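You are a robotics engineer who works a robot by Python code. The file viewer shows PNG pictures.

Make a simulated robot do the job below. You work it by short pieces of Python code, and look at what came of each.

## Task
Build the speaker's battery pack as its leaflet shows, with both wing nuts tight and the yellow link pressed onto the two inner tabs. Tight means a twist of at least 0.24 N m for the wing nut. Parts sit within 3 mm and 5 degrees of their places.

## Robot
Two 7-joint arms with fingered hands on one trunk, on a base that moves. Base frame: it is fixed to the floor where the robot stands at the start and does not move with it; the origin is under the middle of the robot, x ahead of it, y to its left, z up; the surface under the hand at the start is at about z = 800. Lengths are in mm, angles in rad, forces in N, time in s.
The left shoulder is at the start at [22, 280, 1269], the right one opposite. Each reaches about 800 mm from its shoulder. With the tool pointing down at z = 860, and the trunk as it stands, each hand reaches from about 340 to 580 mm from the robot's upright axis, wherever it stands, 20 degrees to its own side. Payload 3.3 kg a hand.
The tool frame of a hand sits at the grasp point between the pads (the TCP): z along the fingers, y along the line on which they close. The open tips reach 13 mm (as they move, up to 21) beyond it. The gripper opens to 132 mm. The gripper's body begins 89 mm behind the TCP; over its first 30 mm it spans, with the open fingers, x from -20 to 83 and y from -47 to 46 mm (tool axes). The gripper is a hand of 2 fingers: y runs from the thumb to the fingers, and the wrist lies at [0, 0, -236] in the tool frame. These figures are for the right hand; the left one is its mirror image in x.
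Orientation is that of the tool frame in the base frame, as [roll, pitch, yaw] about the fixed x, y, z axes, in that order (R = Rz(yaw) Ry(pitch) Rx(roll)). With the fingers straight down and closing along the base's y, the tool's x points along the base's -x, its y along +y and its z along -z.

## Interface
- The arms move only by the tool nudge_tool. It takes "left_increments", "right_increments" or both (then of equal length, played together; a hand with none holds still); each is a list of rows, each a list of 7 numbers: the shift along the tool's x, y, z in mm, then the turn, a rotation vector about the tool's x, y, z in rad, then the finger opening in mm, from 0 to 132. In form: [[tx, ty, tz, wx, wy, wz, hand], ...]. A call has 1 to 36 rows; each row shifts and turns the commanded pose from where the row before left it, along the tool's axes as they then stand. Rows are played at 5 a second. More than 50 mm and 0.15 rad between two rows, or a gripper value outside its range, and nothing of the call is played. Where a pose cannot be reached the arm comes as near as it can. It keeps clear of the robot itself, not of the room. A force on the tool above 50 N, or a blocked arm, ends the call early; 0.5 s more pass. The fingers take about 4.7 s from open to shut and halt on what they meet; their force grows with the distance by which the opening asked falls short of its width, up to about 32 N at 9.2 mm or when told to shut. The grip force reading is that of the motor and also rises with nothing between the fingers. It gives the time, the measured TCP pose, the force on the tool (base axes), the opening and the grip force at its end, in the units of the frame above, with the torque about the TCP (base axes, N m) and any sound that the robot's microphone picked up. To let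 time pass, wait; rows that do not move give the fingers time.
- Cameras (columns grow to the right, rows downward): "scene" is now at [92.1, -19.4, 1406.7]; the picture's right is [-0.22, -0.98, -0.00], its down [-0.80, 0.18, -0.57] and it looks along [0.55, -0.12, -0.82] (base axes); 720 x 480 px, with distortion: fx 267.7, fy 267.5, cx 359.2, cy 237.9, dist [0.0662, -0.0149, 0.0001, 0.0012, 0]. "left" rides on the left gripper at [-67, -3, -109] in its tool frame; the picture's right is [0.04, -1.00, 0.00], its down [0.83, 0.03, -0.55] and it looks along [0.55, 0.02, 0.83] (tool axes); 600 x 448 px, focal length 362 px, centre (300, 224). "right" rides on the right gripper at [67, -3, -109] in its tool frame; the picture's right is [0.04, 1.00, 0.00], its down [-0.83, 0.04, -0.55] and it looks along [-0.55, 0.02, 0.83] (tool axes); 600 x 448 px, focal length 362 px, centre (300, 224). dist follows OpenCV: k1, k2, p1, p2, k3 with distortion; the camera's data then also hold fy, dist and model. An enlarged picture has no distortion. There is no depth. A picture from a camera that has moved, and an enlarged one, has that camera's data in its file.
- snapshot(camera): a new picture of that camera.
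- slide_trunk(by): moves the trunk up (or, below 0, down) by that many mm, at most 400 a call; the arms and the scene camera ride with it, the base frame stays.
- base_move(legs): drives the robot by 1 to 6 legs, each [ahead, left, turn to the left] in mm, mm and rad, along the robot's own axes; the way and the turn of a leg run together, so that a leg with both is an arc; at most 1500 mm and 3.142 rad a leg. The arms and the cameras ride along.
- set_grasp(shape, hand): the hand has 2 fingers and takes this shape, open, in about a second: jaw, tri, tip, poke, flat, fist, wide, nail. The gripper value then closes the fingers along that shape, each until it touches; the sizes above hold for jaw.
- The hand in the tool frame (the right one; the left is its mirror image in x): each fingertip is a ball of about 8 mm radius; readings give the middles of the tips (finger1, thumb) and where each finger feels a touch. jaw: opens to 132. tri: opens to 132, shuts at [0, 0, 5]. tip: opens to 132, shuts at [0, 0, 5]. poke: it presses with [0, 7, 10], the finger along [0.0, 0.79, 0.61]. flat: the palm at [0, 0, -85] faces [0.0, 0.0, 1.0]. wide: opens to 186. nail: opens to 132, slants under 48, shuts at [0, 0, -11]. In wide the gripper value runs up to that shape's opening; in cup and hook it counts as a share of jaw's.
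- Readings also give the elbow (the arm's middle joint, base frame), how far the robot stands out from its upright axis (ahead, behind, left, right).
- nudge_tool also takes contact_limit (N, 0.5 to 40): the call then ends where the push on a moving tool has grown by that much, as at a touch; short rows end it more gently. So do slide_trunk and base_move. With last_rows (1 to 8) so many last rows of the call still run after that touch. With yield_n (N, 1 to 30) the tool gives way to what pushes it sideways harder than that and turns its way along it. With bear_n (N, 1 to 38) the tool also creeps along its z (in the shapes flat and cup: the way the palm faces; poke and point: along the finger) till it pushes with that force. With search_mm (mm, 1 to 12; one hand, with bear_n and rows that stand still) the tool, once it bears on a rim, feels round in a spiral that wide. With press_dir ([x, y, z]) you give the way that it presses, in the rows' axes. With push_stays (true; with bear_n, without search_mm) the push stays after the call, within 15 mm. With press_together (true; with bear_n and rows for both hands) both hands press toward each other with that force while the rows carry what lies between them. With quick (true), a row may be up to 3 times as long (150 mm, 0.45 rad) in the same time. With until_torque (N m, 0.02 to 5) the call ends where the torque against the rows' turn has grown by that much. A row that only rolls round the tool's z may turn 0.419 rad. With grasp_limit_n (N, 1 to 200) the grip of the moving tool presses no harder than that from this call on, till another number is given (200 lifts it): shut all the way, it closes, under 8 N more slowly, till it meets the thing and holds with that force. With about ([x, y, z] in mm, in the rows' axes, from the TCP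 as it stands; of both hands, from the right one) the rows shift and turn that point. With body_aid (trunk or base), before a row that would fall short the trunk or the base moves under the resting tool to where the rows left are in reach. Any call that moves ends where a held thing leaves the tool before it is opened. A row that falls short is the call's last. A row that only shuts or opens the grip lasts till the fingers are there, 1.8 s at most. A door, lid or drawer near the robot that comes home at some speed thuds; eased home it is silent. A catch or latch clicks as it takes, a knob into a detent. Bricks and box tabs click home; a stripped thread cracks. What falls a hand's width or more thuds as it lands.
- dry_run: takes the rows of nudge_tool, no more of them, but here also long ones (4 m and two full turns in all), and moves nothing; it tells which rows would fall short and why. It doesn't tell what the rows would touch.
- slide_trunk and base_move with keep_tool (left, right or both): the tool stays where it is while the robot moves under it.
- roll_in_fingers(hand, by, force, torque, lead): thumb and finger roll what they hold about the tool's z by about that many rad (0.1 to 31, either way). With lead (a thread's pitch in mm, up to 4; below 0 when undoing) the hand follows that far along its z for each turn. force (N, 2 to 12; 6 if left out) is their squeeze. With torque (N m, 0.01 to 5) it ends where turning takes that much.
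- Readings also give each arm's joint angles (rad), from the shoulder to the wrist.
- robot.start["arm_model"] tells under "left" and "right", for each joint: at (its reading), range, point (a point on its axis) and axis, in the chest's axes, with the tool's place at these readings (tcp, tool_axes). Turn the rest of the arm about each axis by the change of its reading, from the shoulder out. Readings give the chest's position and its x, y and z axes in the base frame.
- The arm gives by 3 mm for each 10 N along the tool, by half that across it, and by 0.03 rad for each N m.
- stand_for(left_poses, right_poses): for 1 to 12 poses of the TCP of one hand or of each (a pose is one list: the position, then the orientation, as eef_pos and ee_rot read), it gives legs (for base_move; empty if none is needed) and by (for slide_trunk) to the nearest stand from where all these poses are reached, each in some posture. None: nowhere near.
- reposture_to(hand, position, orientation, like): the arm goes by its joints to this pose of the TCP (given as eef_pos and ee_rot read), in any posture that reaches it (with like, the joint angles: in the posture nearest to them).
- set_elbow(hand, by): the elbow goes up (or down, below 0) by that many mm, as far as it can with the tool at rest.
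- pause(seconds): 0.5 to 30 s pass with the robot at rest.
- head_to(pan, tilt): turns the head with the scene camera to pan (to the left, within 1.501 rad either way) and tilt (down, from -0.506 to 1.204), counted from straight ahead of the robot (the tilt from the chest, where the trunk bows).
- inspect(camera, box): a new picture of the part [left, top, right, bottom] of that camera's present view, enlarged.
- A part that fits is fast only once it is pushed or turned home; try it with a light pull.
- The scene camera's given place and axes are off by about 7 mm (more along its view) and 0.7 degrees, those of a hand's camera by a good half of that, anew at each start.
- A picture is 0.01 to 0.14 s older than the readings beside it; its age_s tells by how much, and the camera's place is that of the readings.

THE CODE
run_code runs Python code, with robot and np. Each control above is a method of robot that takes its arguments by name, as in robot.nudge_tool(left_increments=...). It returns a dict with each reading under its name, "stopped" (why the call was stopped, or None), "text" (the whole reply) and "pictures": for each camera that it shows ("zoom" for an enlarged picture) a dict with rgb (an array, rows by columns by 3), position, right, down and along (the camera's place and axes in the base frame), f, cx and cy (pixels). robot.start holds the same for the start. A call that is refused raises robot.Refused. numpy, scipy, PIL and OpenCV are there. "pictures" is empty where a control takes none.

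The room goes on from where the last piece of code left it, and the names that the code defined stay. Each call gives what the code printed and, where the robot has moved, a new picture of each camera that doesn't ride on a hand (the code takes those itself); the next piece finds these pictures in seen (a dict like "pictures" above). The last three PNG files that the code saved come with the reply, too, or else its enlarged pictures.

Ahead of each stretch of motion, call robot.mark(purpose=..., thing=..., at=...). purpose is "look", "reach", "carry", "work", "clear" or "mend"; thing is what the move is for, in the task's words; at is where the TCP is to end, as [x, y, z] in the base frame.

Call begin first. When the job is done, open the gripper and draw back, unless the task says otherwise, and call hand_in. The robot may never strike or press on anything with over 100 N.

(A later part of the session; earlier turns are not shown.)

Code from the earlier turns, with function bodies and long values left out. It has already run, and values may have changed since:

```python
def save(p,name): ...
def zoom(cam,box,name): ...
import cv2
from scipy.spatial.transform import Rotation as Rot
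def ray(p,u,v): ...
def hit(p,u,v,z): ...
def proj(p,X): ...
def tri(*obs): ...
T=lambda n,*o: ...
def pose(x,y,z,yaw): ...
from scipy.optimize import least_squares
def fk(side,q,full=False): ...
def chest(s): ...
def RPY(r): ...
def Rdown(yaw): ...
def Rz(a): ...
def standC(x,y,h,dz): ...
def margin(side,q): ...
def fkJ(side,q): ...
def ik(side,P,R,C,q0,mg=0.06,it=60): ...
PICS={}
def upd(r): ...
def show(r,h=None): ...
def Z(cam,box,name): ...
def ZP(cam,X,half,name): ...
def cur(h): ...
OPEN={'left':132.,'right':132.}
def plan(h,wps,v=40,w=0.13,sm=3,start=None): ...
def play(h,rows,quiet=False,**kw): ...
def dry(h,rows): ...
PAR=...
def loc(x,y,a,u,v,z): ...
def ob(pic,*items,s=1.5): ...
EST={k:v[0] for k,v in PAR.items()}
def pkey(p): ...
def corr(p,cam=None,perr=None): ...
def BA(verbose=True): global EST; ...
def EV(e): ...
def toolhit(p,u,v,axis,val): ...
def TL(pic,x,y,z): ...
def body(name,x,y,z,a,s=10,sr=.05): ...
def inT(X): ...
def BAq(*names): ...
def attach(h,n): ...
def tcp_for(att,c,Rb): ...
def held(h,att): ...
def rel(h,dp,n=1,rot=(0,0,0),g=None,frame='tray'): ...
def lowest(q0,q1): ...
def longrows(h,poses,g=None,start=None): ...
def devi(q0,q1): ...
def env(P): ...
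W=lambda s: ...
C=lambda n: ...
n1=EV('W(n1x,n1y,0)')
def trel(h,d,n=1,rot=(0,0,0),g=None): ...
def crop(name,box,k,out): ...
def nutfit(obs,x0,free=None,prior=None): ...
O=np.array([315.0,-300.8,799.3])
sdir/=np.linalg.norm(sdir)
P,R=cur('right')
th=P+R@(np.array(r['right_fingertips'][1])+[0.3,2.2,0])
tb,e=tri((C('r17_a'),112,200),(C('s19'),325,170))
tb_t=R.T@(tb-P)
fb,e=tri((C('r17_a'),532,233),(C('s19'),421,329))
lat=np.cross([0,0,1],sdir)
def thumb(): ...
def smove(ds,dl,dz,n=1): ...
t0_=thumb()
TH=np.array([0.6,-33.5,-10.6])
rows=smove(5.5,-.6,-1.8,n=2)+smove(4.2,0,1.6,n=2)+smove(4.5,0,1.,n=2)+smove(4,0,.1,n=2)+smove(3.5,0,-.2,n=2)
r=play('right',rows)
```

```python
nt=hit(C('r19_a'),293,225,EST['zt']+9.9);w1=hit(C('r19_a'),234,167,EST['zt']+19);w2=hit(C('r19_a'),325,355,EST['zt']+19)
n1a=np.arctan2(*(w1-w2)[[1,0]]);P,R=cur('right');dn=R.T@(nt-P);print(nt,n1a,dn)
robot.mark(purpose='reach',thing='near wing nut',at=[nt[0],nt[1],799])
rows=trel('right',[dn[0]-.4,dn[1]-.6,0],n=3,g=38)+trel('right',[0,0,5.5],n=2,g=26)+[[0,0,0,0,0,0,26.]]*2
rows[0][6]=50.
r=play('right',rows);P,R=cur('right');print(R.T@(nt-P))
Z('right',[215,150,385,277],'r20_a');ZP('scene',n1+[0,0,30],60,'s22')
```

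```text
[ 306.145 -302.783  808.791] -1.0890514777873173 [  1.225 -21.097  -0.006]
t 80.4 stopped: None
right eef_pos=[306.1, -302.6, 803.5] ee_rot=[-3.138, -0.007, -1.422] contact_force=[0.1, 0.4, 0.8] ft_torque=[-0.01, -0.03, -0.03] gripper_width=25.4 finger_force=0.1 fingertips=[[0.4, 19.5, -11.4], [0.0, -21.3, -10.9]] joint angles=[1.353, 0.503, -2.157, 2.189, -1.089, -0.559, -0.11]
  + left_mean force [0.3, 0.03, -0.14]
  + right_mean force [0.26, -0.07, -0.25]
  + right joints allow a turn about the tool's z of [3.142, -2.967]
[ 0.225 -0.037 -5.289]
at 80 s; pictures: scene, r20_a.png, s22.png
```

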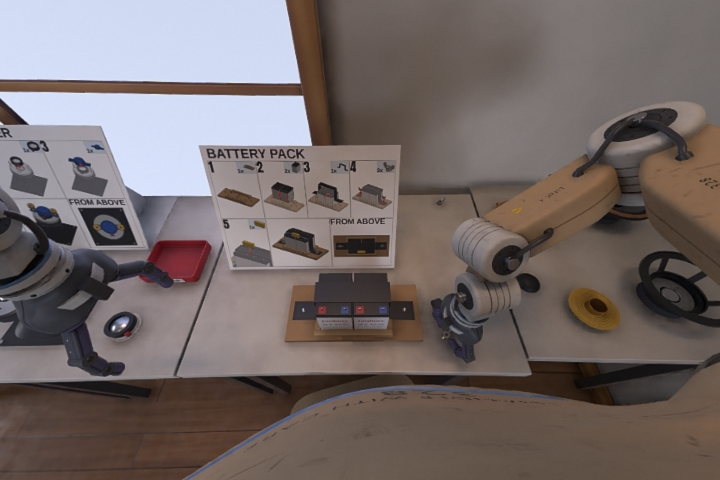

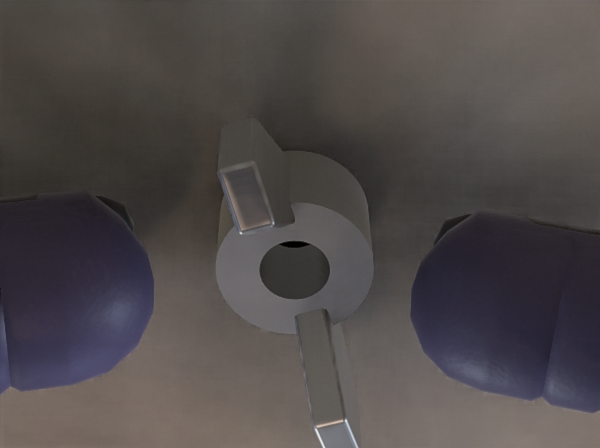

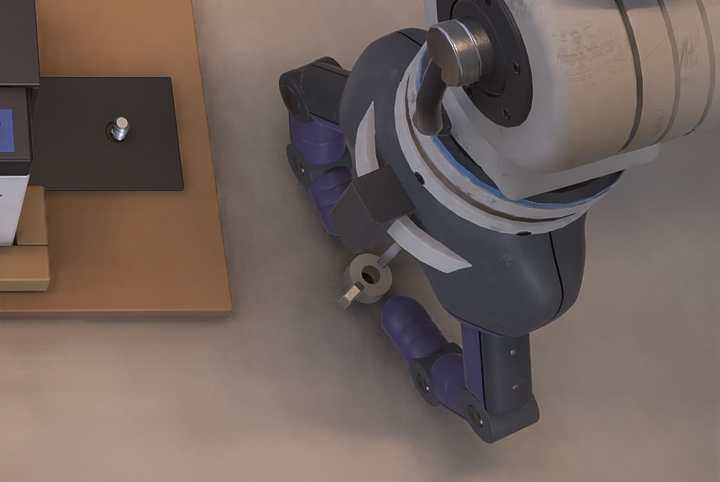

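```python
r=play('right',trel('right',[0,.9,4.5]),quiet=True)
r=play('right',trel('right',[0,0,0],n=4),bear_n=3)
Z('right',[215,150,385,277],'r21_a')
if r.get('right_touch') is not None:
    r=play('right',trel('right',[0,0,0],n=2,g=0),bear_n=3,grasp_limit_n=5)
    Z('right',[215,150,385,277],'r21_b')
```

```text
t 82.0 stopped: None
right eef_pos=[305.0, -302.9, 797.7] ee_rot=[-3.139, -0.006, -1.423] contact_force=[0.4, 0.5, 2.7] ft_torque=[0.01, -0.01, 0.02] gripper_width=26.2 finger_force=0.1 fingertips=[[-0.1, 20.9, -11.4], [-0.6, -22.2, -10.8]] joint angles=[1.333, 0.504, -2.161, 2.166, -1.073, -0.572, -0.136]
  + left_mean force [0.07, -0.16, 0.23]
  + right_mean force [-0.05, 0.08, 0.37]
  + right_touch [[-2.8, 17.7, -2.6], [-1.1, -21.3, -3.3]]
  + right joints allow a turn about the tool's z of [3.142, -2.967]
t 83.4 stopped: None
right eef_pos=[303.2, -303.1, 795.7] ee_rot=[-3.138, -0.007, -1.421] contact_force=[0.5, -0.5, 2.1] ft_torque=[-0.02, -0.04, 0.04] gripper_width=11.8 finger_force=4.9 fingertips=[[0.6, 11.9, -12.6], [0.0, -15.5, -12.1]] joint angles=[1.33, 0.503, -2.161, 2.162, -1.072, -0.572, -0.138]
  + left_mean force [0.11, -0.4, -0.18]
  + right_mean force [0.03, -0.62, 1.97]
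  + right_touch [[0.4, 6.1, -10.4], [0.3, -10.3, -9.3]]
  + right joints allow a turn about the tool's z of [3.142, -2.967]
at 83 s; pictures: scene, r21_a.png, r21_b.png
```

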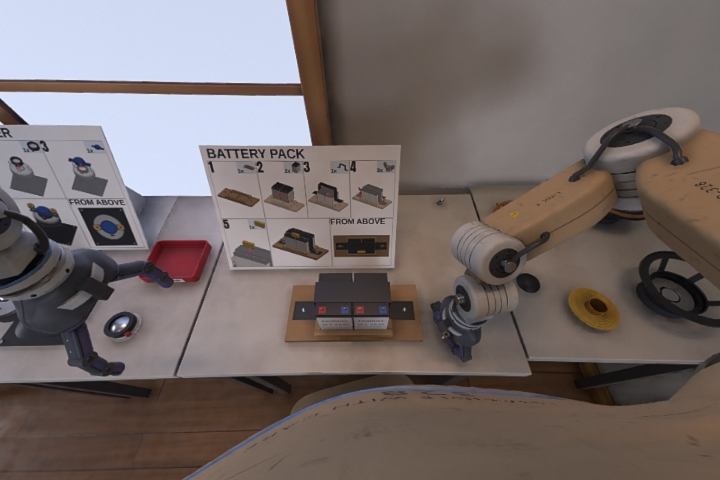

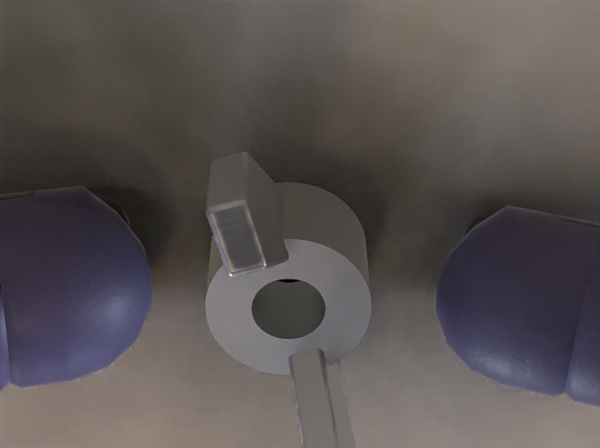

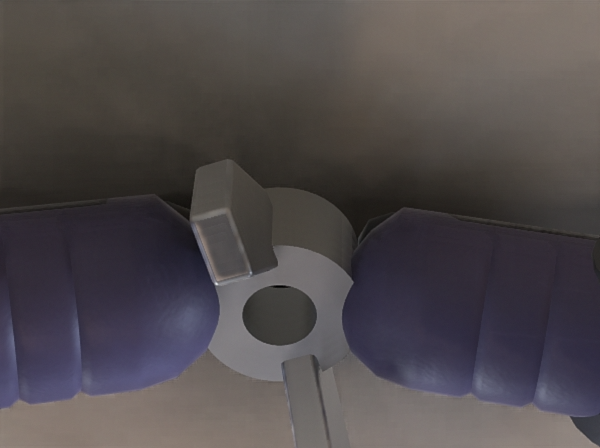

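```python
P,R=cur('right');nt=hit(C('r21_b'),279.5,315.5,EST['zt']+10.2);attN=(R.T@(nt-[0,0,10]-P),R.T);print(attN[0])
stR=EV('T(0,-sd,sh)')
robot.mark(purpose='carry',thing='near wing nut',at=list(stR-[0,0,4]))
Rq=Rz(0.09);W=lambda X:dict(zip(('p','R'),tcp_for(attN,X,Rq)))
rows,_=plan('right',[dict(p=P+[0,0,28],v=8),dict(**W(stR+[-6,-8,16]),v=20),dict(**W(stR+[0,0,6]),v=6)],sm=2)
r=play('right',rows);print(held('right',attN))
Z('right',[215,130,385,257],'r22_a');Z('right',None,'R22');ZP('scene',stR,60,'s23');
```

```text
[-1.171 -2.112 -3.391]
t 86.5 stopped: None
right eef_pos=[376.3, -231.1, 826.6] ee_rot=[-3.137, -0.004, -1.332] contact_force=[-0.4, 0.1, -0.5] ft_torque=[0.01, -0.02, -0.01] gripper_width=10.6 finger_force=5.2 fingertips=[[-0.1, 12.6, -11.3], [0.0, -15.5, -12.1]] joint angles=[1.436, 0.278, -2.028, 1.922, -1.148, -0.305, -0.195]
  + right_touch [[-0.2, 6.2, -11.0], [-0.2, -9.5, -11.9]]
  + right joints allow a turn about the tool's z of [3.316, -2.967]
(array([   3.159, -114.067,   31.106]), array([ 0.003, -0.   ,  0.313]))
at 86 s; pictures: scene, r22_a.png, R22.png, s23.png
```

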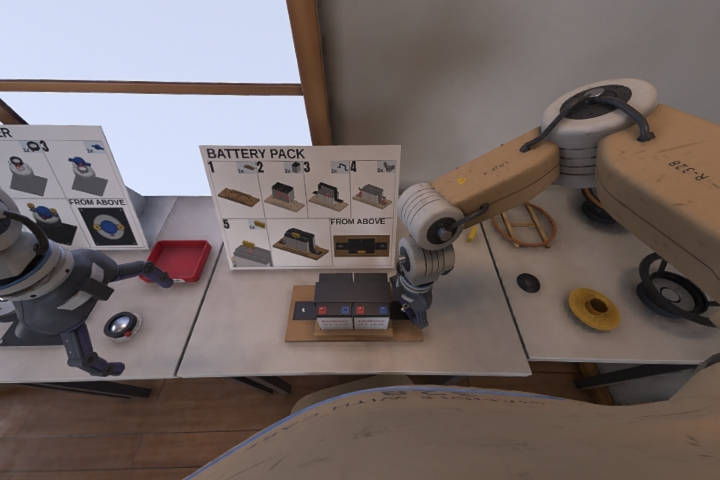

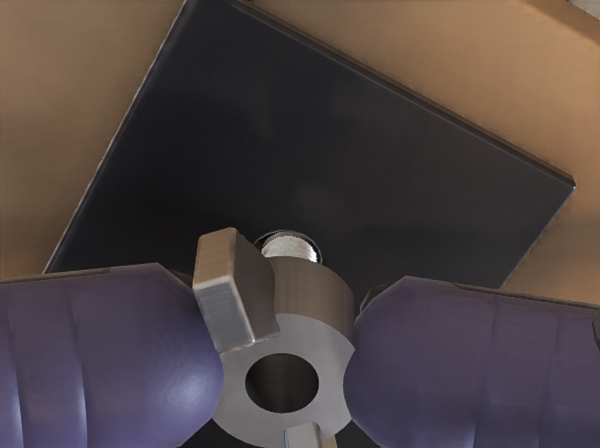

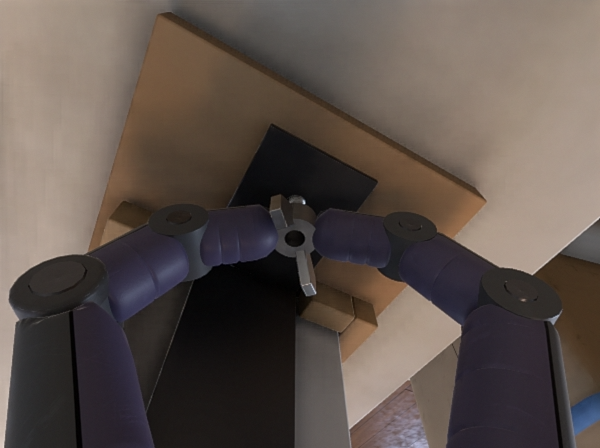

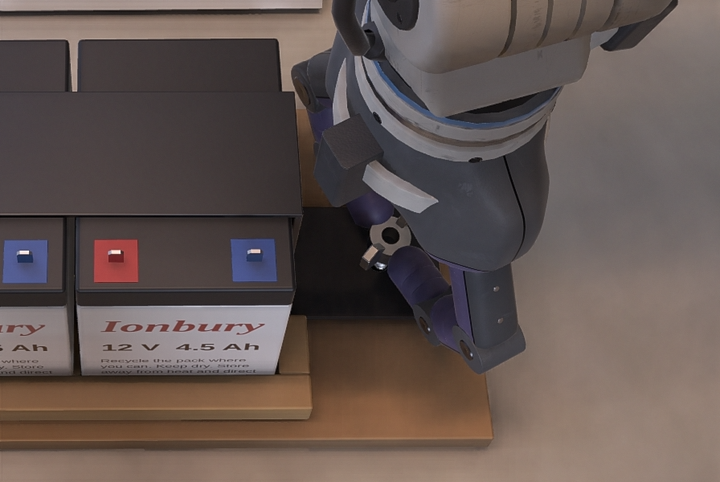

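```python
Z('right',[235,180,365,305],'r22_b')
PAR.update(wr=(14.1,.3),wh=(18.9,.4))
body('h5',376,-230,830,-1.0)
ob('r22_a',("H('h5',0,0,nh)",282,383),("H('h5',wr,0,wh)",224,316),("H('h4',-SW,-SF,2)",576,187),s=2)
ob('R22',("H('h5',-wr,0,wh)",309,289.5),("H('h4',SW,-SF,2)",272,125),('T(-bw,-bl,0)',477,187.5),('T(-bw,-bl,bh)',486.5,201),('T(bw,-bl,bh)',159,14),s=.8)
ob('s23',("H('h5',0,0,nh)",390,235),('PB(2,tu,tv,th)',114.5,254),('PB(2,tu,-tv,th)',254,252),('PB(1,tu,-tv,th)',24,254.5),('T(-bw,-bl,bh)',493,438),('T(-ro,-po,rh)',312,408),("H('h4',-SW,-SL,SH)",303,214),s=1.2)
def nutrep(n,side=-1):
    Rb=Rz(EST[n+'_a'])@Rot.from_rotvec([EST[n+'_rx'],EST[n+'_ry'],0]).as_matrix();s=inT(EV(f'T(0,{side}*sd,sh)'))
    print('bottom-stud',inT(EV(f"H('{n}',0,0,0)"))-s,'top-stud',inT(EV(f"H('{n}',0,0,nh)"))-s,'axis',Rz(-EST['ta'])@Rb[:,2])
BAq('h5','tx','ty','ta','nh');nutrep('h5')
```

```text
{'tx': (400.4, 0.2), 'ty': (-117.4, 0.2), 'ta': (-0.224, 0.001), 'nh': (9.5, 0.4), 'h5_x': (375.7, 0.4), 'h5_y': (-230.5, 0.5), 'h5_z': (828.2, 1.8), 'h5_rx': (0.001, 0.023), 'h5_ry': (-0.012, 0.024), 'h5_a': (-0.971, 0.012)}
scene [-5.1  1.2 -7.8] [12.1 -3.2 12.7] +- [0.9 1.3 1.6] [1.6 1.4 1.1]
left [-4.3  0.2 -1.8] [3.5 0.4 4.3] +- [0.6 1.  1.5] [1.4 1.5 1.4]
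right [-0.1 -1.4  1.2] [2.1 4.8 2.7] +- [0.3 1.  1.5] [1.3 1.2 1. ]
rms 0.49235124190477825
   R10 T(bw,-bl,bh) [-0.3 -2. ]
   R22 T(-bw,-bl,0) [-1.4  0.1]
   R7 S(SL,-SW,SH) [-1.7  0.4]
   l2_tray T(si,po,bh) [-2.5 -0.3]

bottom-stud [ 1.062 -0.557  5.672] top-stud [ 0.973 -0.484 15.201] axis [-0.009  0.008  1.   ]
at 86 s; pictures: r22_b.png
```

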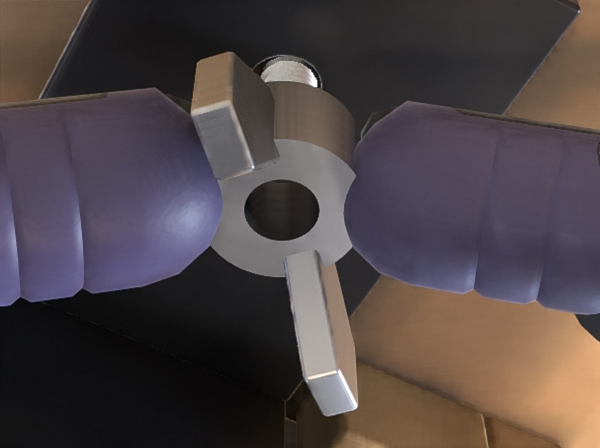

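```python
attN=attach('right','h5')
r=play('right',rel('right',[-.7,.4,-4.5]),quiet=True);print(held('right',attN)[0]-inT(stR))
Z('right',[235,180,365,305],'r23_a')
r=play('right',trel('right',[0,0,0],n=5),bear_n=2.5);print(held('right',attN)[0]-inT(stR))
Z('right',[235,180,365,305],'r23_b');ZP('scene',stR,60,'s24');
```

```text
[-1.304  0.49  -0.61 ]
t 88.5 stopped: None
right eef_pos=[374.3, -231.8, 816.4] ee_rot=[-3.138, -0.004, -1.335] contact_force=[-0.8, 0.3, 0.0] ft_torque=[0.0, 0.0, 0.0] gripper_width=10.6 finger_force=5.2 fingertips=[[-0.1, 12.6, -11.3], [0.0, -15.5, -12.1]] joint angles=[1.415, 0.274, -2.037, 1.901, -1.134, -0.321, -0.213]
  + left_mean force [0.2, -0.04, -0.08]
  + right_mean force [0.12, 0.05, -0.09]
  + right_touch [[0.4, 6.0, -10.9], [0.0, -7.9, -12.2]]
  + right joints allow a turn about the tool's z of [3.316, -2.967]
[-0.737 -1.532 -4.509]
at 88 s; pictures: scene, r23_a.png, r23_b.png, s24.png
```

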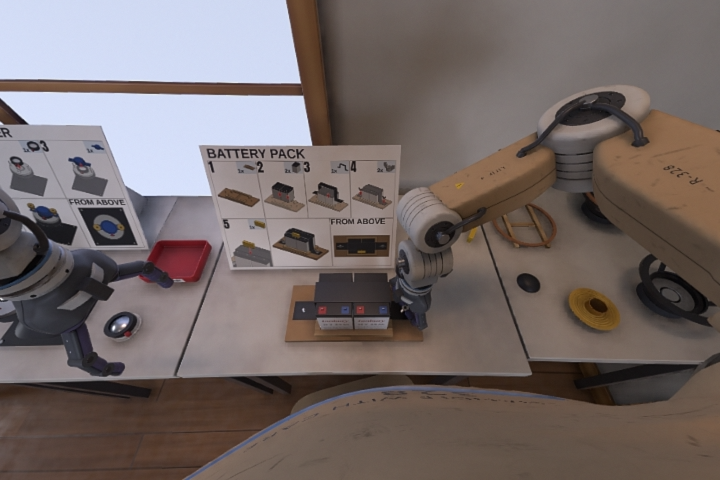

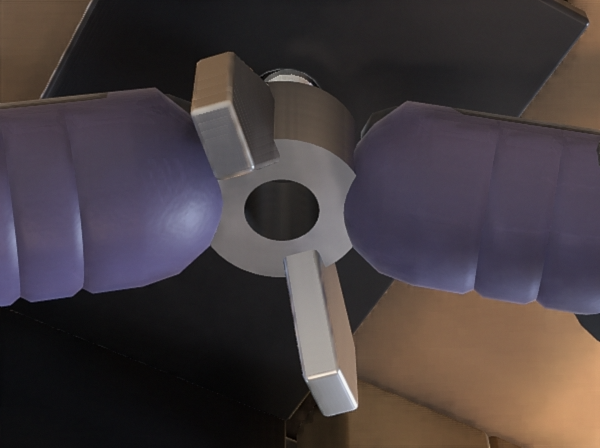

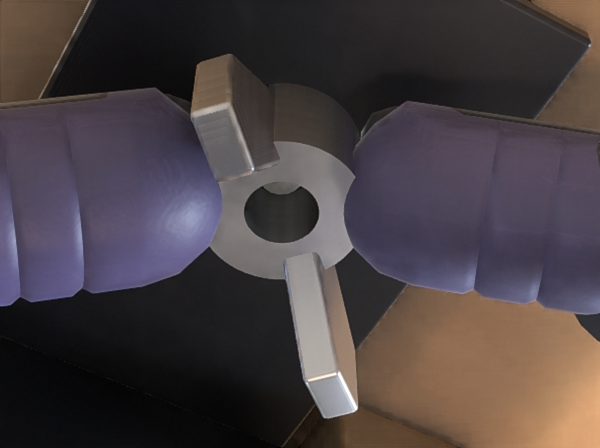

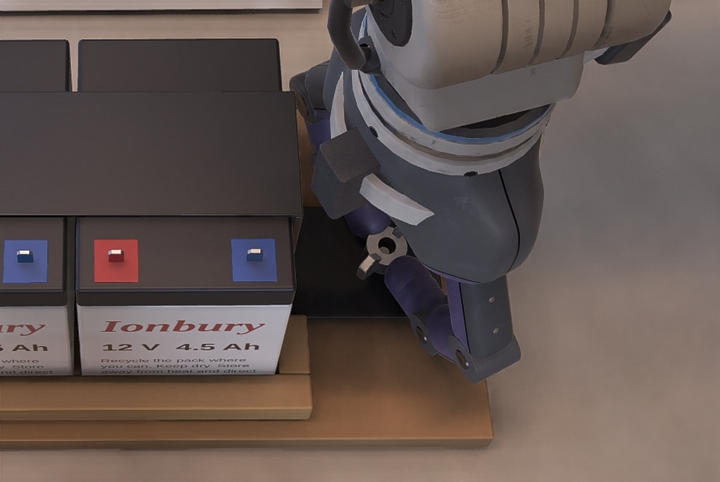

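```python
robot.mark(purpose='work',thing='near wing nut',at=list(stR-[0,0,11]))
r=play('right',trel('right',[0,0,0],n=5),bear_n=2.5);print(held('right',attN)[0]-inT(stR))
Z('right',[235,180,365,305],'r24_b');Z('right',None,'R24');ZP('scene',stR,60,'s25');
```

```text
t 89.6 stopped: None
right eef_pos=[374.6, -231.1, 813.3] ee_rot=[-3.138, -0.006, -1.33] contact_force=[1.0, -0.2, 1.7] ft_torque=[-0.03, 0.01, 0.01] gripper_width=10.7 finger_force=5.0 fingertips=[[0.1, 11.7, -12.1], [0.0, -15.5, -12.1]] joint angles=[1.408, 0.271, -2.04, 1.892, -1.131, -0.325, -0.218]
  + left_mean force [-0.03, 0.04, 0.12]
  + right_mean force [0.48, 0.79, 0.29]
  + right_touch [[-0.1, 5.2, -12.0], [0.2, -7.9, -11.6]]
  + right joints allow a turn about the tool's z of [3.316, -2.967]
[-0.604 -0.783 -7.611]
at 90 s; pictures: scene, r24_b.png, R24.png, s25.png
```

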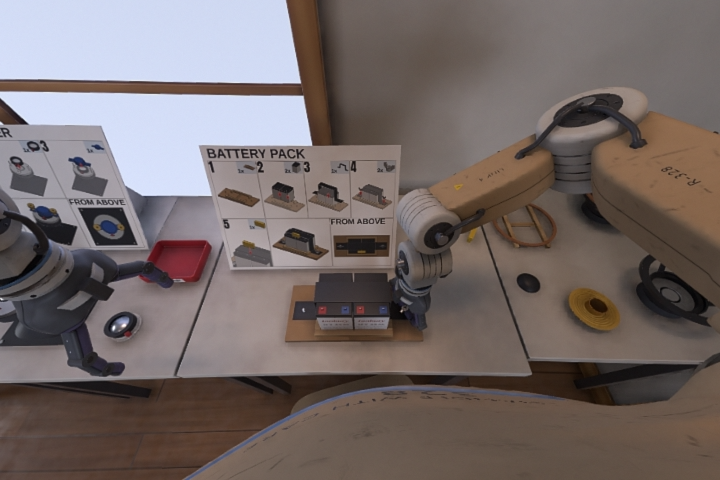

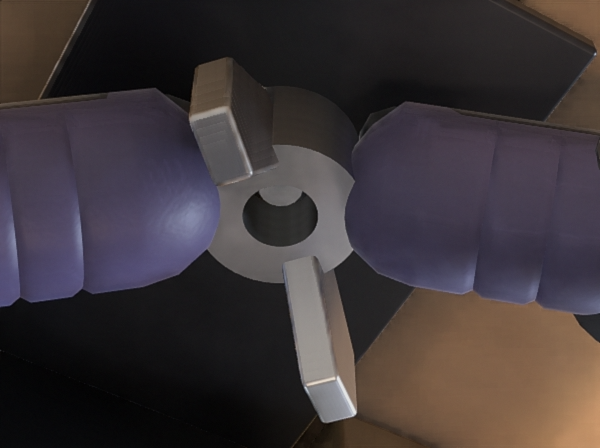

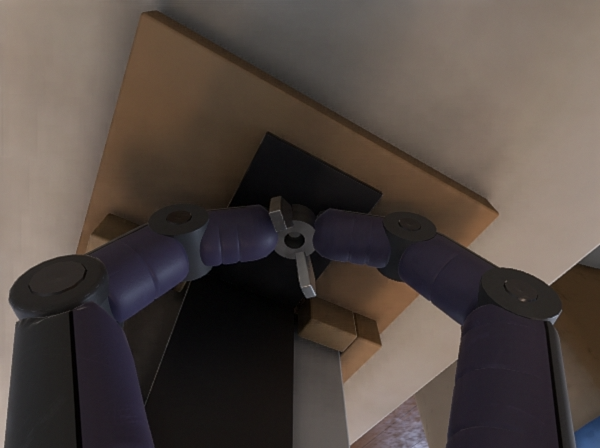

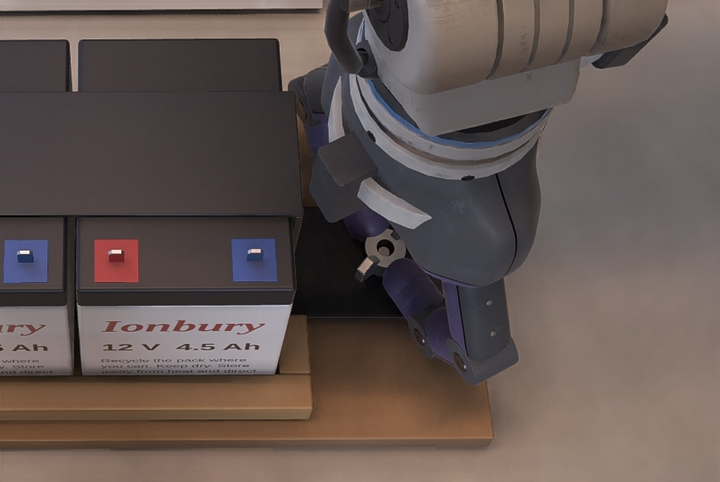

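```python
ab=[float(x) for x in attN[0]];print(ab)
r=play('right',trel('right',[0,0,0],n=7,rot=[0,0,.9]),bear_n=2.5,about=ab,grasp_limit_n=8,until_torque=0.2);print(held('right',attN)[0]-inT(stR))
Z('right',[235,180,365,305],'r25_b');Z('right',None,'R25');ZP('scene',stR,60,'s26');
```

```text
[-0.7633304206906372, 0.45572958516607376, -1.5812566320709383]
t 91.6 stopped: None
right eef_pos=[374.2, -230.7, 812.8] ee_rot=[-3.135, 0.0, -2.237] contact_force=[0.9, 3.3, 2.5] ft_torque=[-0.03, 0.05, 0.03] gripper_width=9.8 finger_force=8.0 fingertips=[[-0.6, 10.3, -10.4], [0.3, -13.6, -11.7]] joint angles=[1.319, 0.309, -1.913, 1.878, -1.241, -0.372, 0.646]
  + right_touch [[0.3, 6.3, -10.8], [0.5, -7.9, -12.1]]
  + right joints allow a turn about the tool's z of [2.443, -3.84]
[-0.419 -0.077 -8.108]
at 92 s; pictures: scene, r25_b.png, R25.png, s26.png
```

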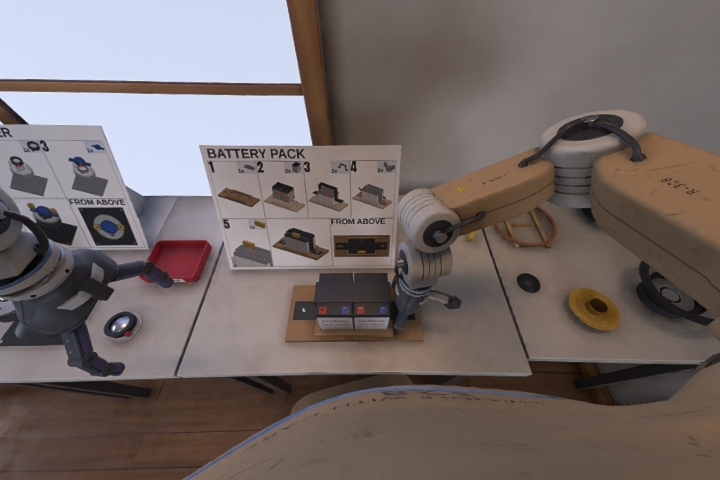

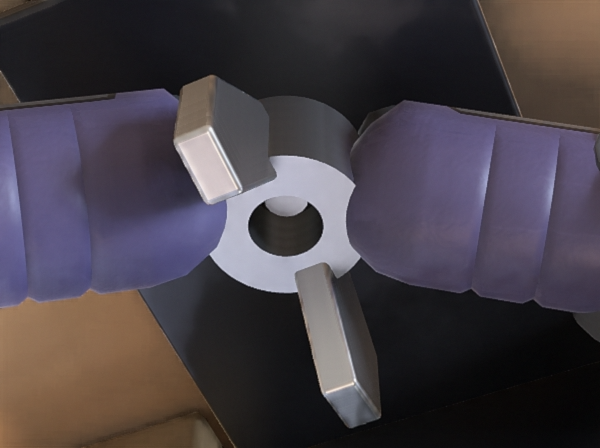

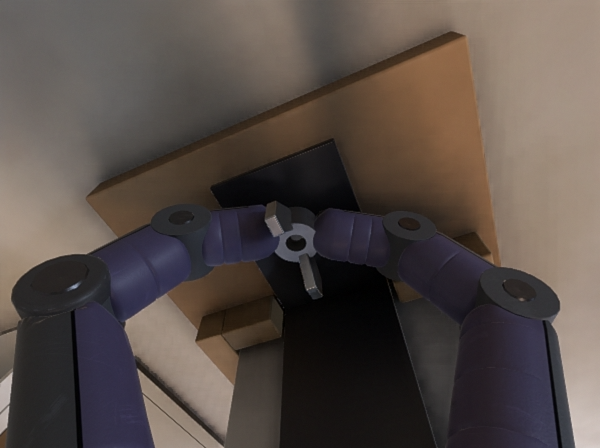

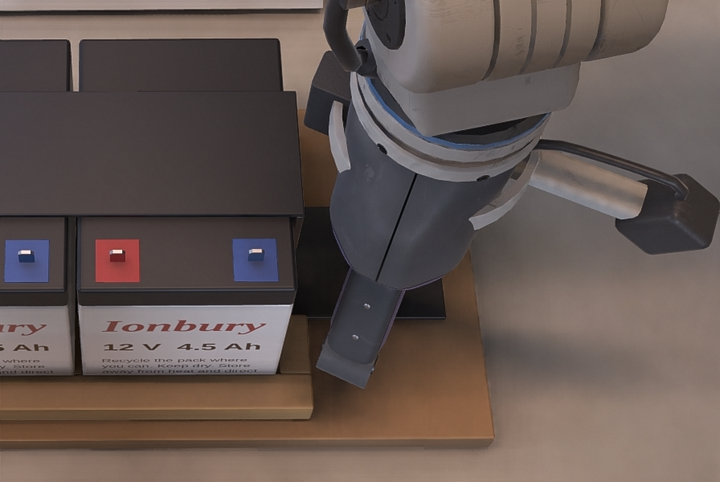

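```python
R0t=Rdown(EST['ta']-np.pi/2);P,R=cur('right')
robot.mark(purpose='work',thing='near wing nut',at=list(EV('T(-44,-sd,36)')))
rows=[[0,0,0,0,0,0,30.]];OPEN['right']=30.
rr,_=plan('right',[dict(p=P+[0,0,26],v=10,g=44),dict(p=EV('T(-36,-sd,47)'),R=R0t,g=110,n=9)],sm=2)
rows+=rr+[[0,0,0,0,0,0,110.]]
t=robot.dry_run(right_increments=rows+[[17,27,11,0,0,0,110.],[-17,17,0,0,0,0,110.],[-17,-17,0,0,0,0,110.]]);print(t['text'])
if t['text'].startswith('every'):
    r=play('right',rows)
Z('right',None,'R26');Z('right',[50,110,250,260],'r26_a');ZP('scene',stR,60,'s27');
```

```text
every row is in reach
right fingertips at the last pose, as now bent (base frame): [[306.0, -198.0, 847.0], [331.0, -203.0, 847.0]]
t 96.0 stopped: None
right eef_pos=[340.0, -223.4, 846.9] ee_rot=[3.14, -0.001, -1.792] contact_force=[-0.6, 0.3, 0.1] ft_torque=[0.02, 0.02, 0.03] gripper_width=109.2 finger_force=0.0 fingertips=[[-0.7, 61.8, 4.8], [0.0, -63.3, 5.1]] joint angles=[1.435, 0.255, -1.967, 2.091, -1.258, -0.339, 0.464]
  + right joints allow a turn about the tool's z of [2.618, -3.491]
at 96 s; pictures: scene, R26.png, r26_a.png, s27.png
```

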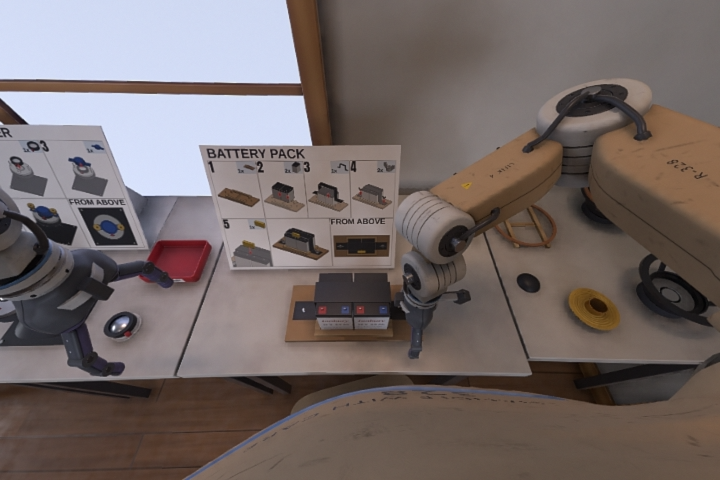

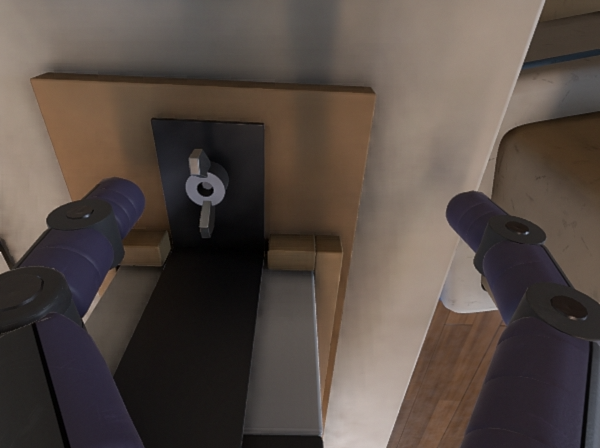

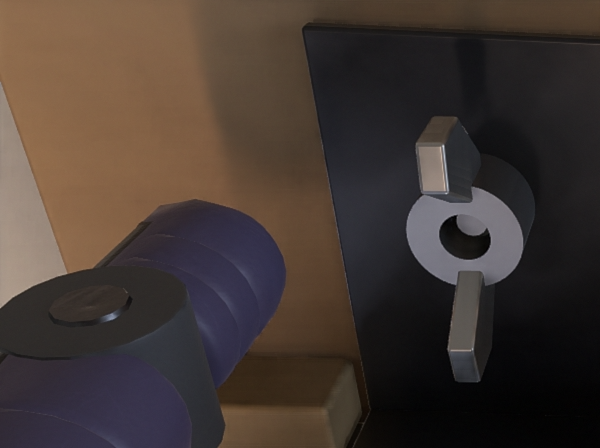

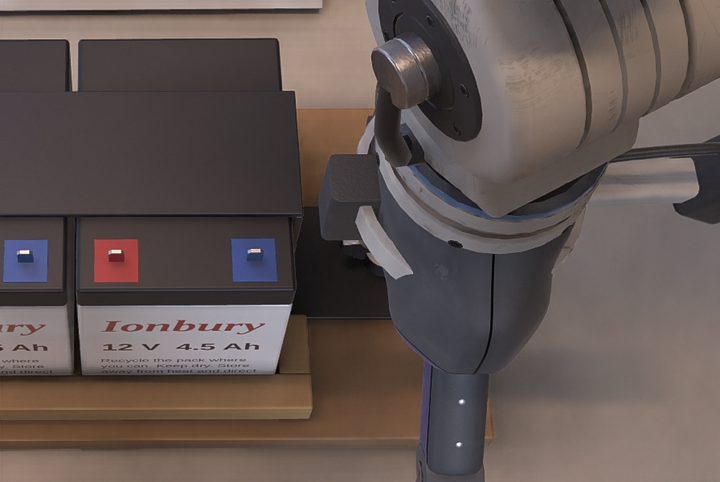

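```python
def intool(pn,h='right'):
    p=C(pn);st=p['st'];P=np.array(st[h+'_eef_pos']);R=RPY(st[h+'_ee_rot']);q=dict(p)
    q['position']=R.T@(p['position']-P)
    for k in('right','down','along'):q[k]=R.T@p[k]
    return q
print('block top',tri((intool('s27'),331,201),(intool('s11'),289,68)),'bottom',tri((intool('s27'),321,233),(intool('s11'),273,112)))
ob('R26',("H('h4',SW,-SF,2)",151.5,119.5),("H('h4',-SW,-SF,2)",264,124),('T(-bw,-bl,bh)',375.5,94),('T(bw,-bl,bh)',30,79),s=.8)
ob('r26_a',('T(0,-sd,sh)',472.5,218.5),s=2)
BAq('tx','ty','ta','sh','sd')
P,R=cur('right');TH=toolhit(PICS['r26_a'],214,272,2,5.1);print('thumb',TH,'in tray',inT(P+R@TH))
def onaxis(pn,u,v,side=-1):
    s=least_squares(lambda z:proj(C(pn),EV(f'T(0,{side}*sd,{z[0]})'))[0]-(u,v),[28.]);return s.x[0],s.fun
print('nut top z',onaxis('r26_a',465,234.5))
w1=inT(hit(C('r26_a'),432,169,EST['zt']+37));w2=inT(hit(C('r26_a'),464,365,EST['zt']+37));print(w1,w2)
```

```text
block top (array([ -41.558,    9.879, -134.977]), [0.2, 0.2]) bottom (array([ -40.129,    7.739, -103.416]), [1.1, 1.1])
{'tx': (400.4, 0.2), 'ty': (-117.3, 0.2), 'ta': (-0.225, 0.001), 'sd': (115.2, 0.2), 'sh': (23.5, 0.3)}
scene [-5.2  1.3 -7.9] [12.2 -3.1 12.9] +- [0.9 1.3 1.6] [1.6 1.4 1.1]
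left [-4.4  0.2 -1.9] [3.5 0.3 4.5] +- [0.6 1.  1.5] [1.4 1.5 1.3]
right [-0.1 -1.4  1.1] [2.1 4.7 3. ] +- [0.3 1.  1.4] [1.3 1.2 1. ]
rms 0.4903832457344573
   R10 T(bw,-bl,bh) [-0.3 -1.9]
   R22 T(-bw,-bl,0) [-1.6  0.1]
   R7 S(SL,-SW,SH) [-1.6  0.4]
   l2_tray T(si,po,bh) [-2.5 -0.3]

thumb [  0.161 -61.477   5.1  ] in tray [  26.207 -116.806   42.654]
nut top z (np.float64(28.123904778345445), array([-0.075, -0.034]))
[   0.608 -128.464   37.   ] [  -0.283 -100.547   37.   ]
at 96 s; pictures: none, as the robot has not moved
```

```python
def thumbT(h='right'):
    P,R=cur(h);return inT(P+R@TH)
def circ(h,a0,a1,dz=0,rho=17,per=20):
    n=max(1,int(round(abs(a1-a0)/(2*np.pi)*per)));rows=[]
    A=np.linspace(a0,a1,n+1)
    for a,b in zip(A[:-1],A[1:]): rows+=rel(h,[rho*(np.cos(b)-np.cos(a)),rho*(np.sin(b)-np.sin(a)),dz/n])
    return rows
t0_=thumbT();rows=rel('right',np.array([17.3,-EST['sd']-.4,31])-t0_,n=3)+circ('right',0,-2*np.pi,dz=-.8)
r=play('right',rows,contact_limit=8);print(thumbT())
Z('right',[70,130,270,280],'r27_a');Z('right',None,'R27')
```

```text
t 101.3 stopped: None
right eef_pos=[331.1, -218.2, 836.1] ee_rot=[3.141, -0.002, -1.786] contact_force=[0.8, 2.5, 0.6] ft_torque=[-0.02, -0.08, 0.15] gripper_width=111.5 finger_force=0.0 fingertips=[[-0.7, 61.8, 4.8], [-0.5, -65.7, 4.9]] joint angles=[1.445, 0.206, -2.046, 2.084, -1.189, -0.36, 0.485]
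  + right_touch [None, [6.1, -62.7, 3.1]]
  + right joints allow a turn about the tool's z of [2.443, -3.491]
[  16.377 -113.354   31.915]
at 101 s; pictures: scene, r27_a.png, R27.png
```

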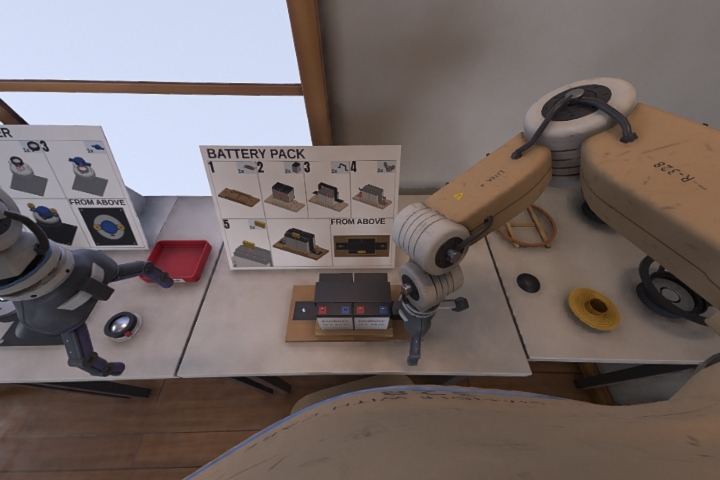

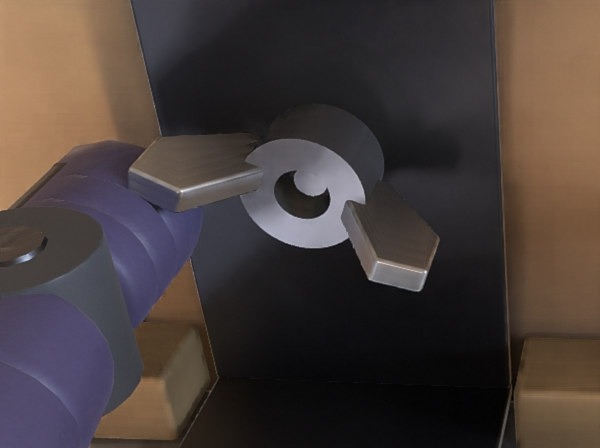

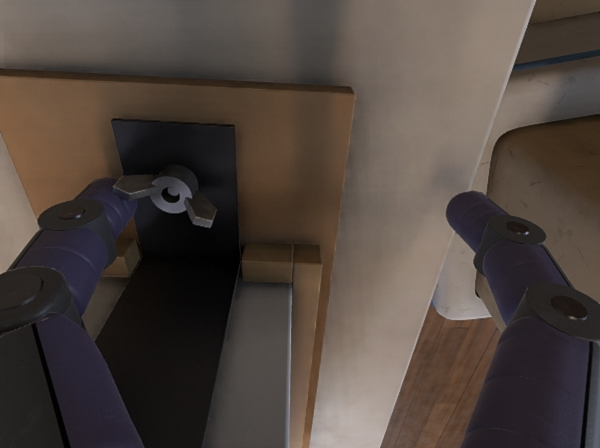

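```python
def depth(pn,stud,top):
    s0=hit(C(pn),*stud,EST['zt']+EST['sh'])
    s=least_squares(lambda z:proj(C(pn),s0+[0,0,z[0]])[0]-top,[3.]);return s.x[0],s.fun,inT(s0)
print(depth('r26_a',(472.5,218.5),(465,234.5)),depth('r27_a',(310,181),(302,194)))
Z('right',[120,155,220,230],'r27_b')
```

```text
(np.float64(4.61637827046566), array([0.18 , 0.082]), array([  -0.019, -115.129,   23.462])) (np.float64(3.3958694765386848), array([0.07 , 0.042]), array([   0.775, -115.813,   23.462]))
at 101 s; pictures: r27_b.png
```

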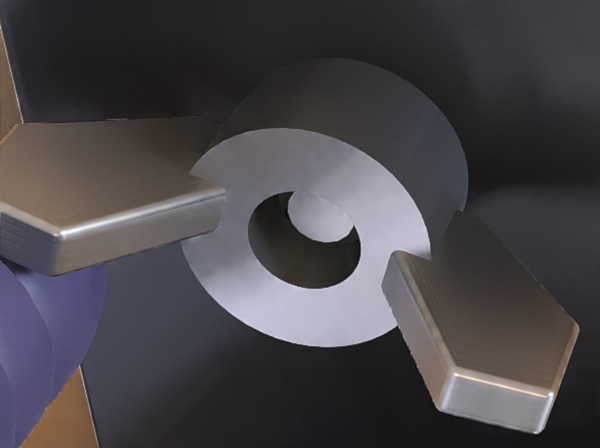

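```python
rows=circ('right',0,-3.3*2*np.pi,dz=-4,rho=15.5,per=18)
ex=rel('right',[-2,-.5,-1.2],n=2)
for i in range(2):
    for k in range(3): rows[i][k]+=ex[i][k]
r=play('right',rows,contact_limit=9);print(thumbT())
ZP('right',stR+[0,0,3],60,'r28_a');Z('right',None,'R28')
```

```text
t 115.7 stopped: stopped in row 23 (right hand): the force on the tool changed by as much as was asked; the commanded pose now lies on the row's line, as far along as the tool got
right eef_pos=[315.2, -230.6, 829.0] ee_rot=[-3.131, -0.003, -1.784] contact_force=[7.8, 0.0, 0.2] ft_torque=[0.04, -0.05, 0.07] gripper_width=111.2 finger_force=0.1 fingertips=[[-0.7, 61.8, 4.8], [0.4, -64.9, 4.8]] joint angles=[1.415, 0.22, -2.077, 2.143, -1.196, -0.435, 0.531]
  + right_touch [None, [-0.6, -58.8, 2.1]]
  + right joints allow a turn about the tool's z of [2.443, -3.665]
  + stopped in row 23 (right hand) the force on the tool changed by as much as was asked; the commanded pose now lies on the row's line, as far along as the tool got
[   3.689 -128.862   25.503]
at 116 s; pictures: scene, r28_a.png, R28.png
```

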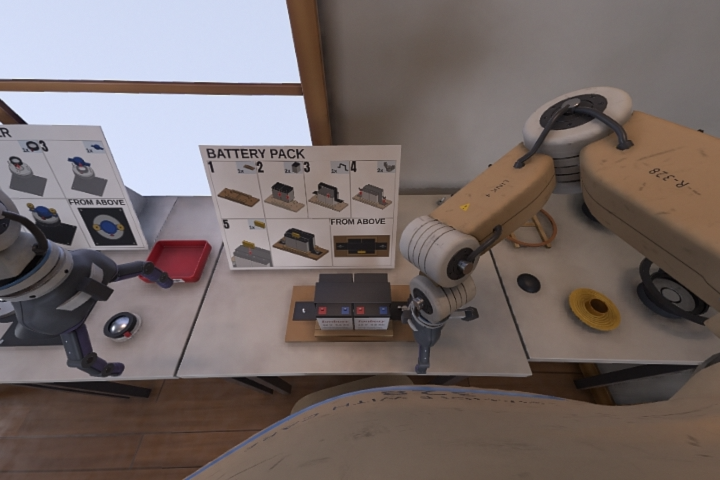

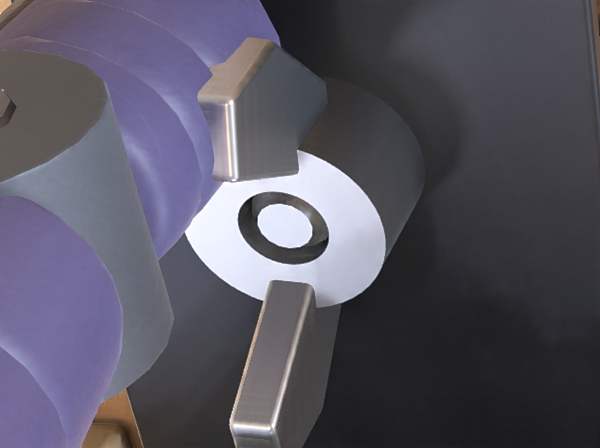

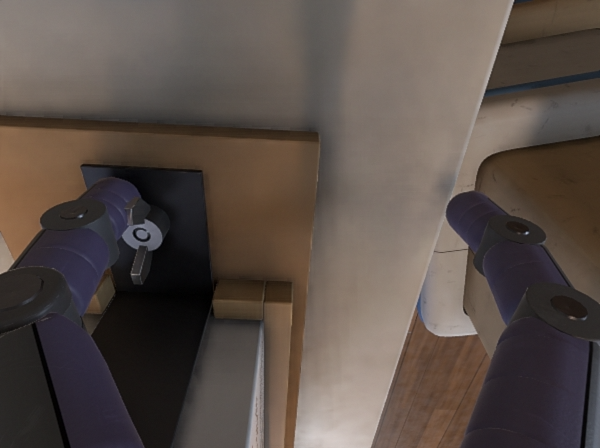

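```python
ZP('scene',EV('T(0,-20,20)'),75,'s28')
def nuttorque(r,stud,h='right'):
    P,R=cur(h);F=np.array(r.get(h+'_mean force',r[h+'_contact_force']));tq=np.array(r[h+'_ft_torque'])
    out={'F':F,'wrist':round(float((tq+np.cross(P-stud,F)/1000)[2]),3)}
    tc=[t for t in (r.get(h+'_touch') or []) if t is not None]
    if len(tc)==1:
        cpt=P+R@np.array(tc[0])-stud;out['arm']=Rz(-EST['ta'])@cpt;out['lever']=round(float(np.cross(cpt,F)[2]/1000),3)
    return out
print(nuttorque(r,stR))
r=play('right',rel('right',[-6,-.5,.5],n=5)+trel('right',[0,0,0],n=2),contact_limit=18);print(thumbT(),nuttorque(r,stR))
ZP('right',stR+[0,0,3],60,'r29_a');Z('right',None,'R29');ZP('scene',EV('T(0,-20,20)'),75,'s29')
for pn in('s28','s29'):print(proj(C(pn),[EV('T(-bw,bl,bh)'),EV('PB(2,tu,-tv,th)'),EV('T(0,sd,sh)')]).round(1).tolist())
```

```text
{'F': array([7.8, 0. , 0.2]), 'wrist': 0.076, 'arm': array([  0.943, -12.743,   5.035]), 'lever': 0.099}
t 117.5 stopped: None
right eef_pos=[310.9, -231.5, 828.7] ee_rot=[-3.138, -0.003, -1.792] contact_force=[15.2, -0.5, 1.1] ft_torque=[0.0, -0.02, 0.14] gripper_width=110.4 finger_force=0.1 fingertips=[[-0.7, 61.8, 4.8], [-0.4, -64.6, 3.5]] joint angles=[1.412, 0.22, -2.077, 2.157, -1.201, -0.438, 0.552]
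  + left_mean force [0.0, 0.13, -0.06]
  + right_mean force [13.93, 0.0, 0.0]
  + right_touch [None, [-2.0, -59.6, 1.1]]
  + right joints allow a turn about the tool's z of [2.443, -3.665]
[  -0.333 -131.191   24.773] {'F': array([13.93,  0.  ,  0.  ]), 'wrist': 0.163, 'arm': array([ -2.26 , -13.644,   5.322]), 'lever': 0.178}
[[4.2, 402.7], [477.9, 251.3], [92.5, 253.8]]
[[4.2, 399.2], [478.8, 248.1], [92.7, 250.1]]
at 118 s; pictures: scene, r29_a.png, R29.png, s29.png
```

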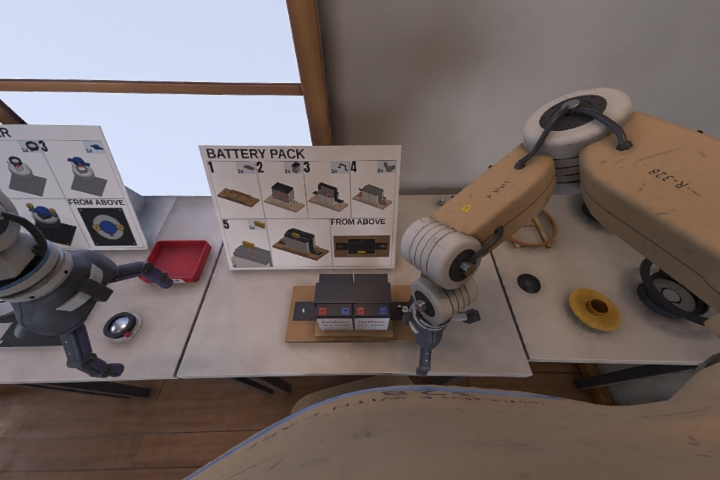

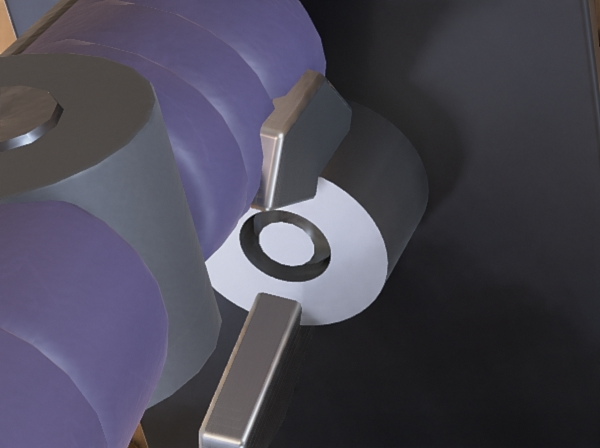

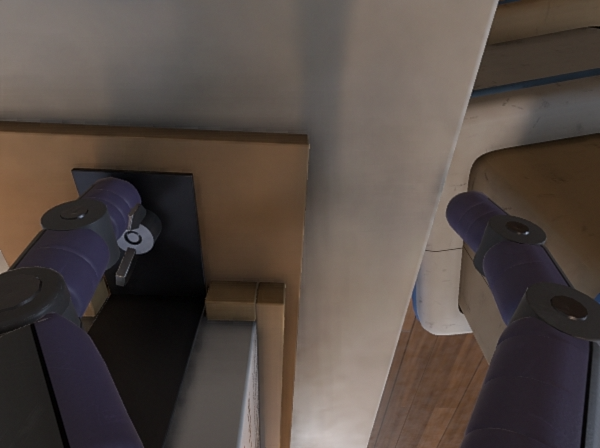

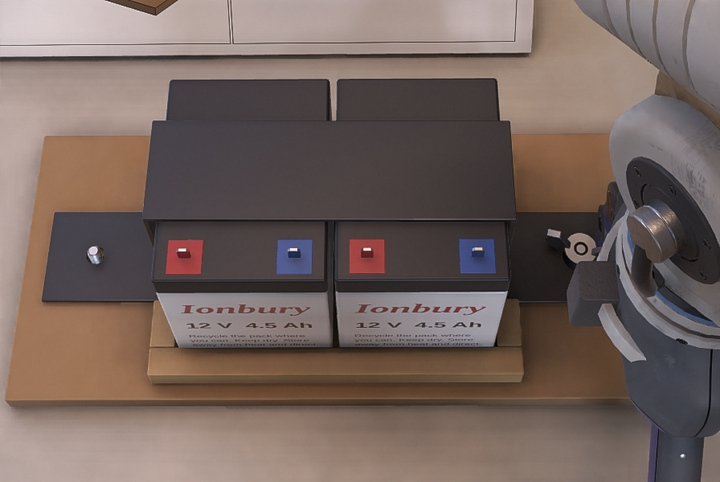

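```python
def shift(a,b,X,hw=22):
    pa=proj(C(a),X)[0];pb=proj(C(b),X)[0]
    A=cv2.cvtColor(PICS[a]['rgb'],cv2.COLOR_RGB2GRAY).astype(np.float32);B=cv2.cvtColor(PICS[b]['rgb'],cv2.COLOR_RGB2GRAY).astype(np.float32)
    ta=cv2.resize(cv2.getRectSubPix(A,(2*hw+1,2*hw+1),tuple(map(float,pa))),None,fx=5,fy=5,interpolation=cv2.INTER_CUBIC);tb=cv2.resize(cv2.getRectSubPix(B,(2*hw+41,2*hw+41),tuple(map(float,pb))),None,fx=5,fy=5,interpolation=cv2.INTER_CUBIC)
    m=cv2.matchTemplate(tb,ta,cv2.TM_CCOEFF_NORMED);_,mx,_,l=cv2.minMaxLoc(m);uv=pb+np.array(l)/5-20
    return (inT(hit(C(b),*uv,X[2]))-inT(X))[:2].round(2),round(mx,2)
def traycheck(a,b):
    for n,X in [('leaflet corner',hit(C('s29'),525,45,EST['zt']+3)),('leaflet mid',hit(C('s29'),232,42,EST['zt']+3)),('tab R',EV('PB(2,tu,-tv,th)')),('rail R',EV('T(-ro,-po,rh)')),('rail L',EV('T(-ro,po,rh)')),('stud L',EV('T(0,sd,sh)'))]:print(n,*shift(a,b,X))
traycheck('s28','s29')
```

```text
leaflet corner [-0.12  0.12] 0.99
leaflet mid [-0.  0.] 0.98
tab R [-0.16  0.01] 0.99
rail R [-0.26  0.02] 0.99
rail L [-0.09  0.08] 0.99
stud L [0.   0.09] 0.99
at 118 s; pictures: none, as the robot has not moved
```

```python
rows=rel('right',[-4.3,1.7,.3],n=3)+rel('right',[-3.7,2.6,.3],n=3)+trel('right',[0,0,0],n=3)
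r=play('right',rows,contact_limit=14);print(thumbT(),nuttorque(r,stR))
ZP('right',stR+[0,0,3],60,'r30_a');Z('right',None,'R30');ZP('scene',EV('T(0,-20,20)'),75,'s30');traycheck('s28','s30')
```

```text
t 119.5 stopped: None
right eef_pos=[303.5, -228.0, 828.3] ee_rot=[-3.135, -0.003, -1.8] contact_force=[14.3, -6.6, -1.4] ft_torque=[0.02, 0.02, -0.21] gripper_width=109.5 finger_force=0.1 fingertips=[[-0.7, 61.8, 4.8], [0.2, -63.1, 5.2]] joint angles=[1.405, 0.194, -2.077, 2.175, -1.218, -0.45, 0.607]
  + left_mean force [0.24, -0.23, 0.15]
  + right_mean force [15.04, -6.63, -1.0]
  + right_touch [None, [-2.0, -58.4, 2.6]]
  + right joints allow a turn about the tool's z of [2.443, -3.665]
[  -8.314 -129.917   24.557] {'F': array([15.04, -6.63, -1.  ]), 'wrist': 0.235, 'arm': array([-11.426, -12.355,   3.593]), 'lever': 0.235}
leaflet corner [-0.12  0.12] 0.99
leaflet mid [-0.12 -0.01] 0.99
tab R [-6.23  0.73] 0.98
rail R [-6.63  1.02] 0.99
rail L [-2.51  1.1 ] 0.99
stud L [-1.56 -0.37] 0.99
at 120 s; pictures: scene, r30_a.png, R30.png, s30.png
```

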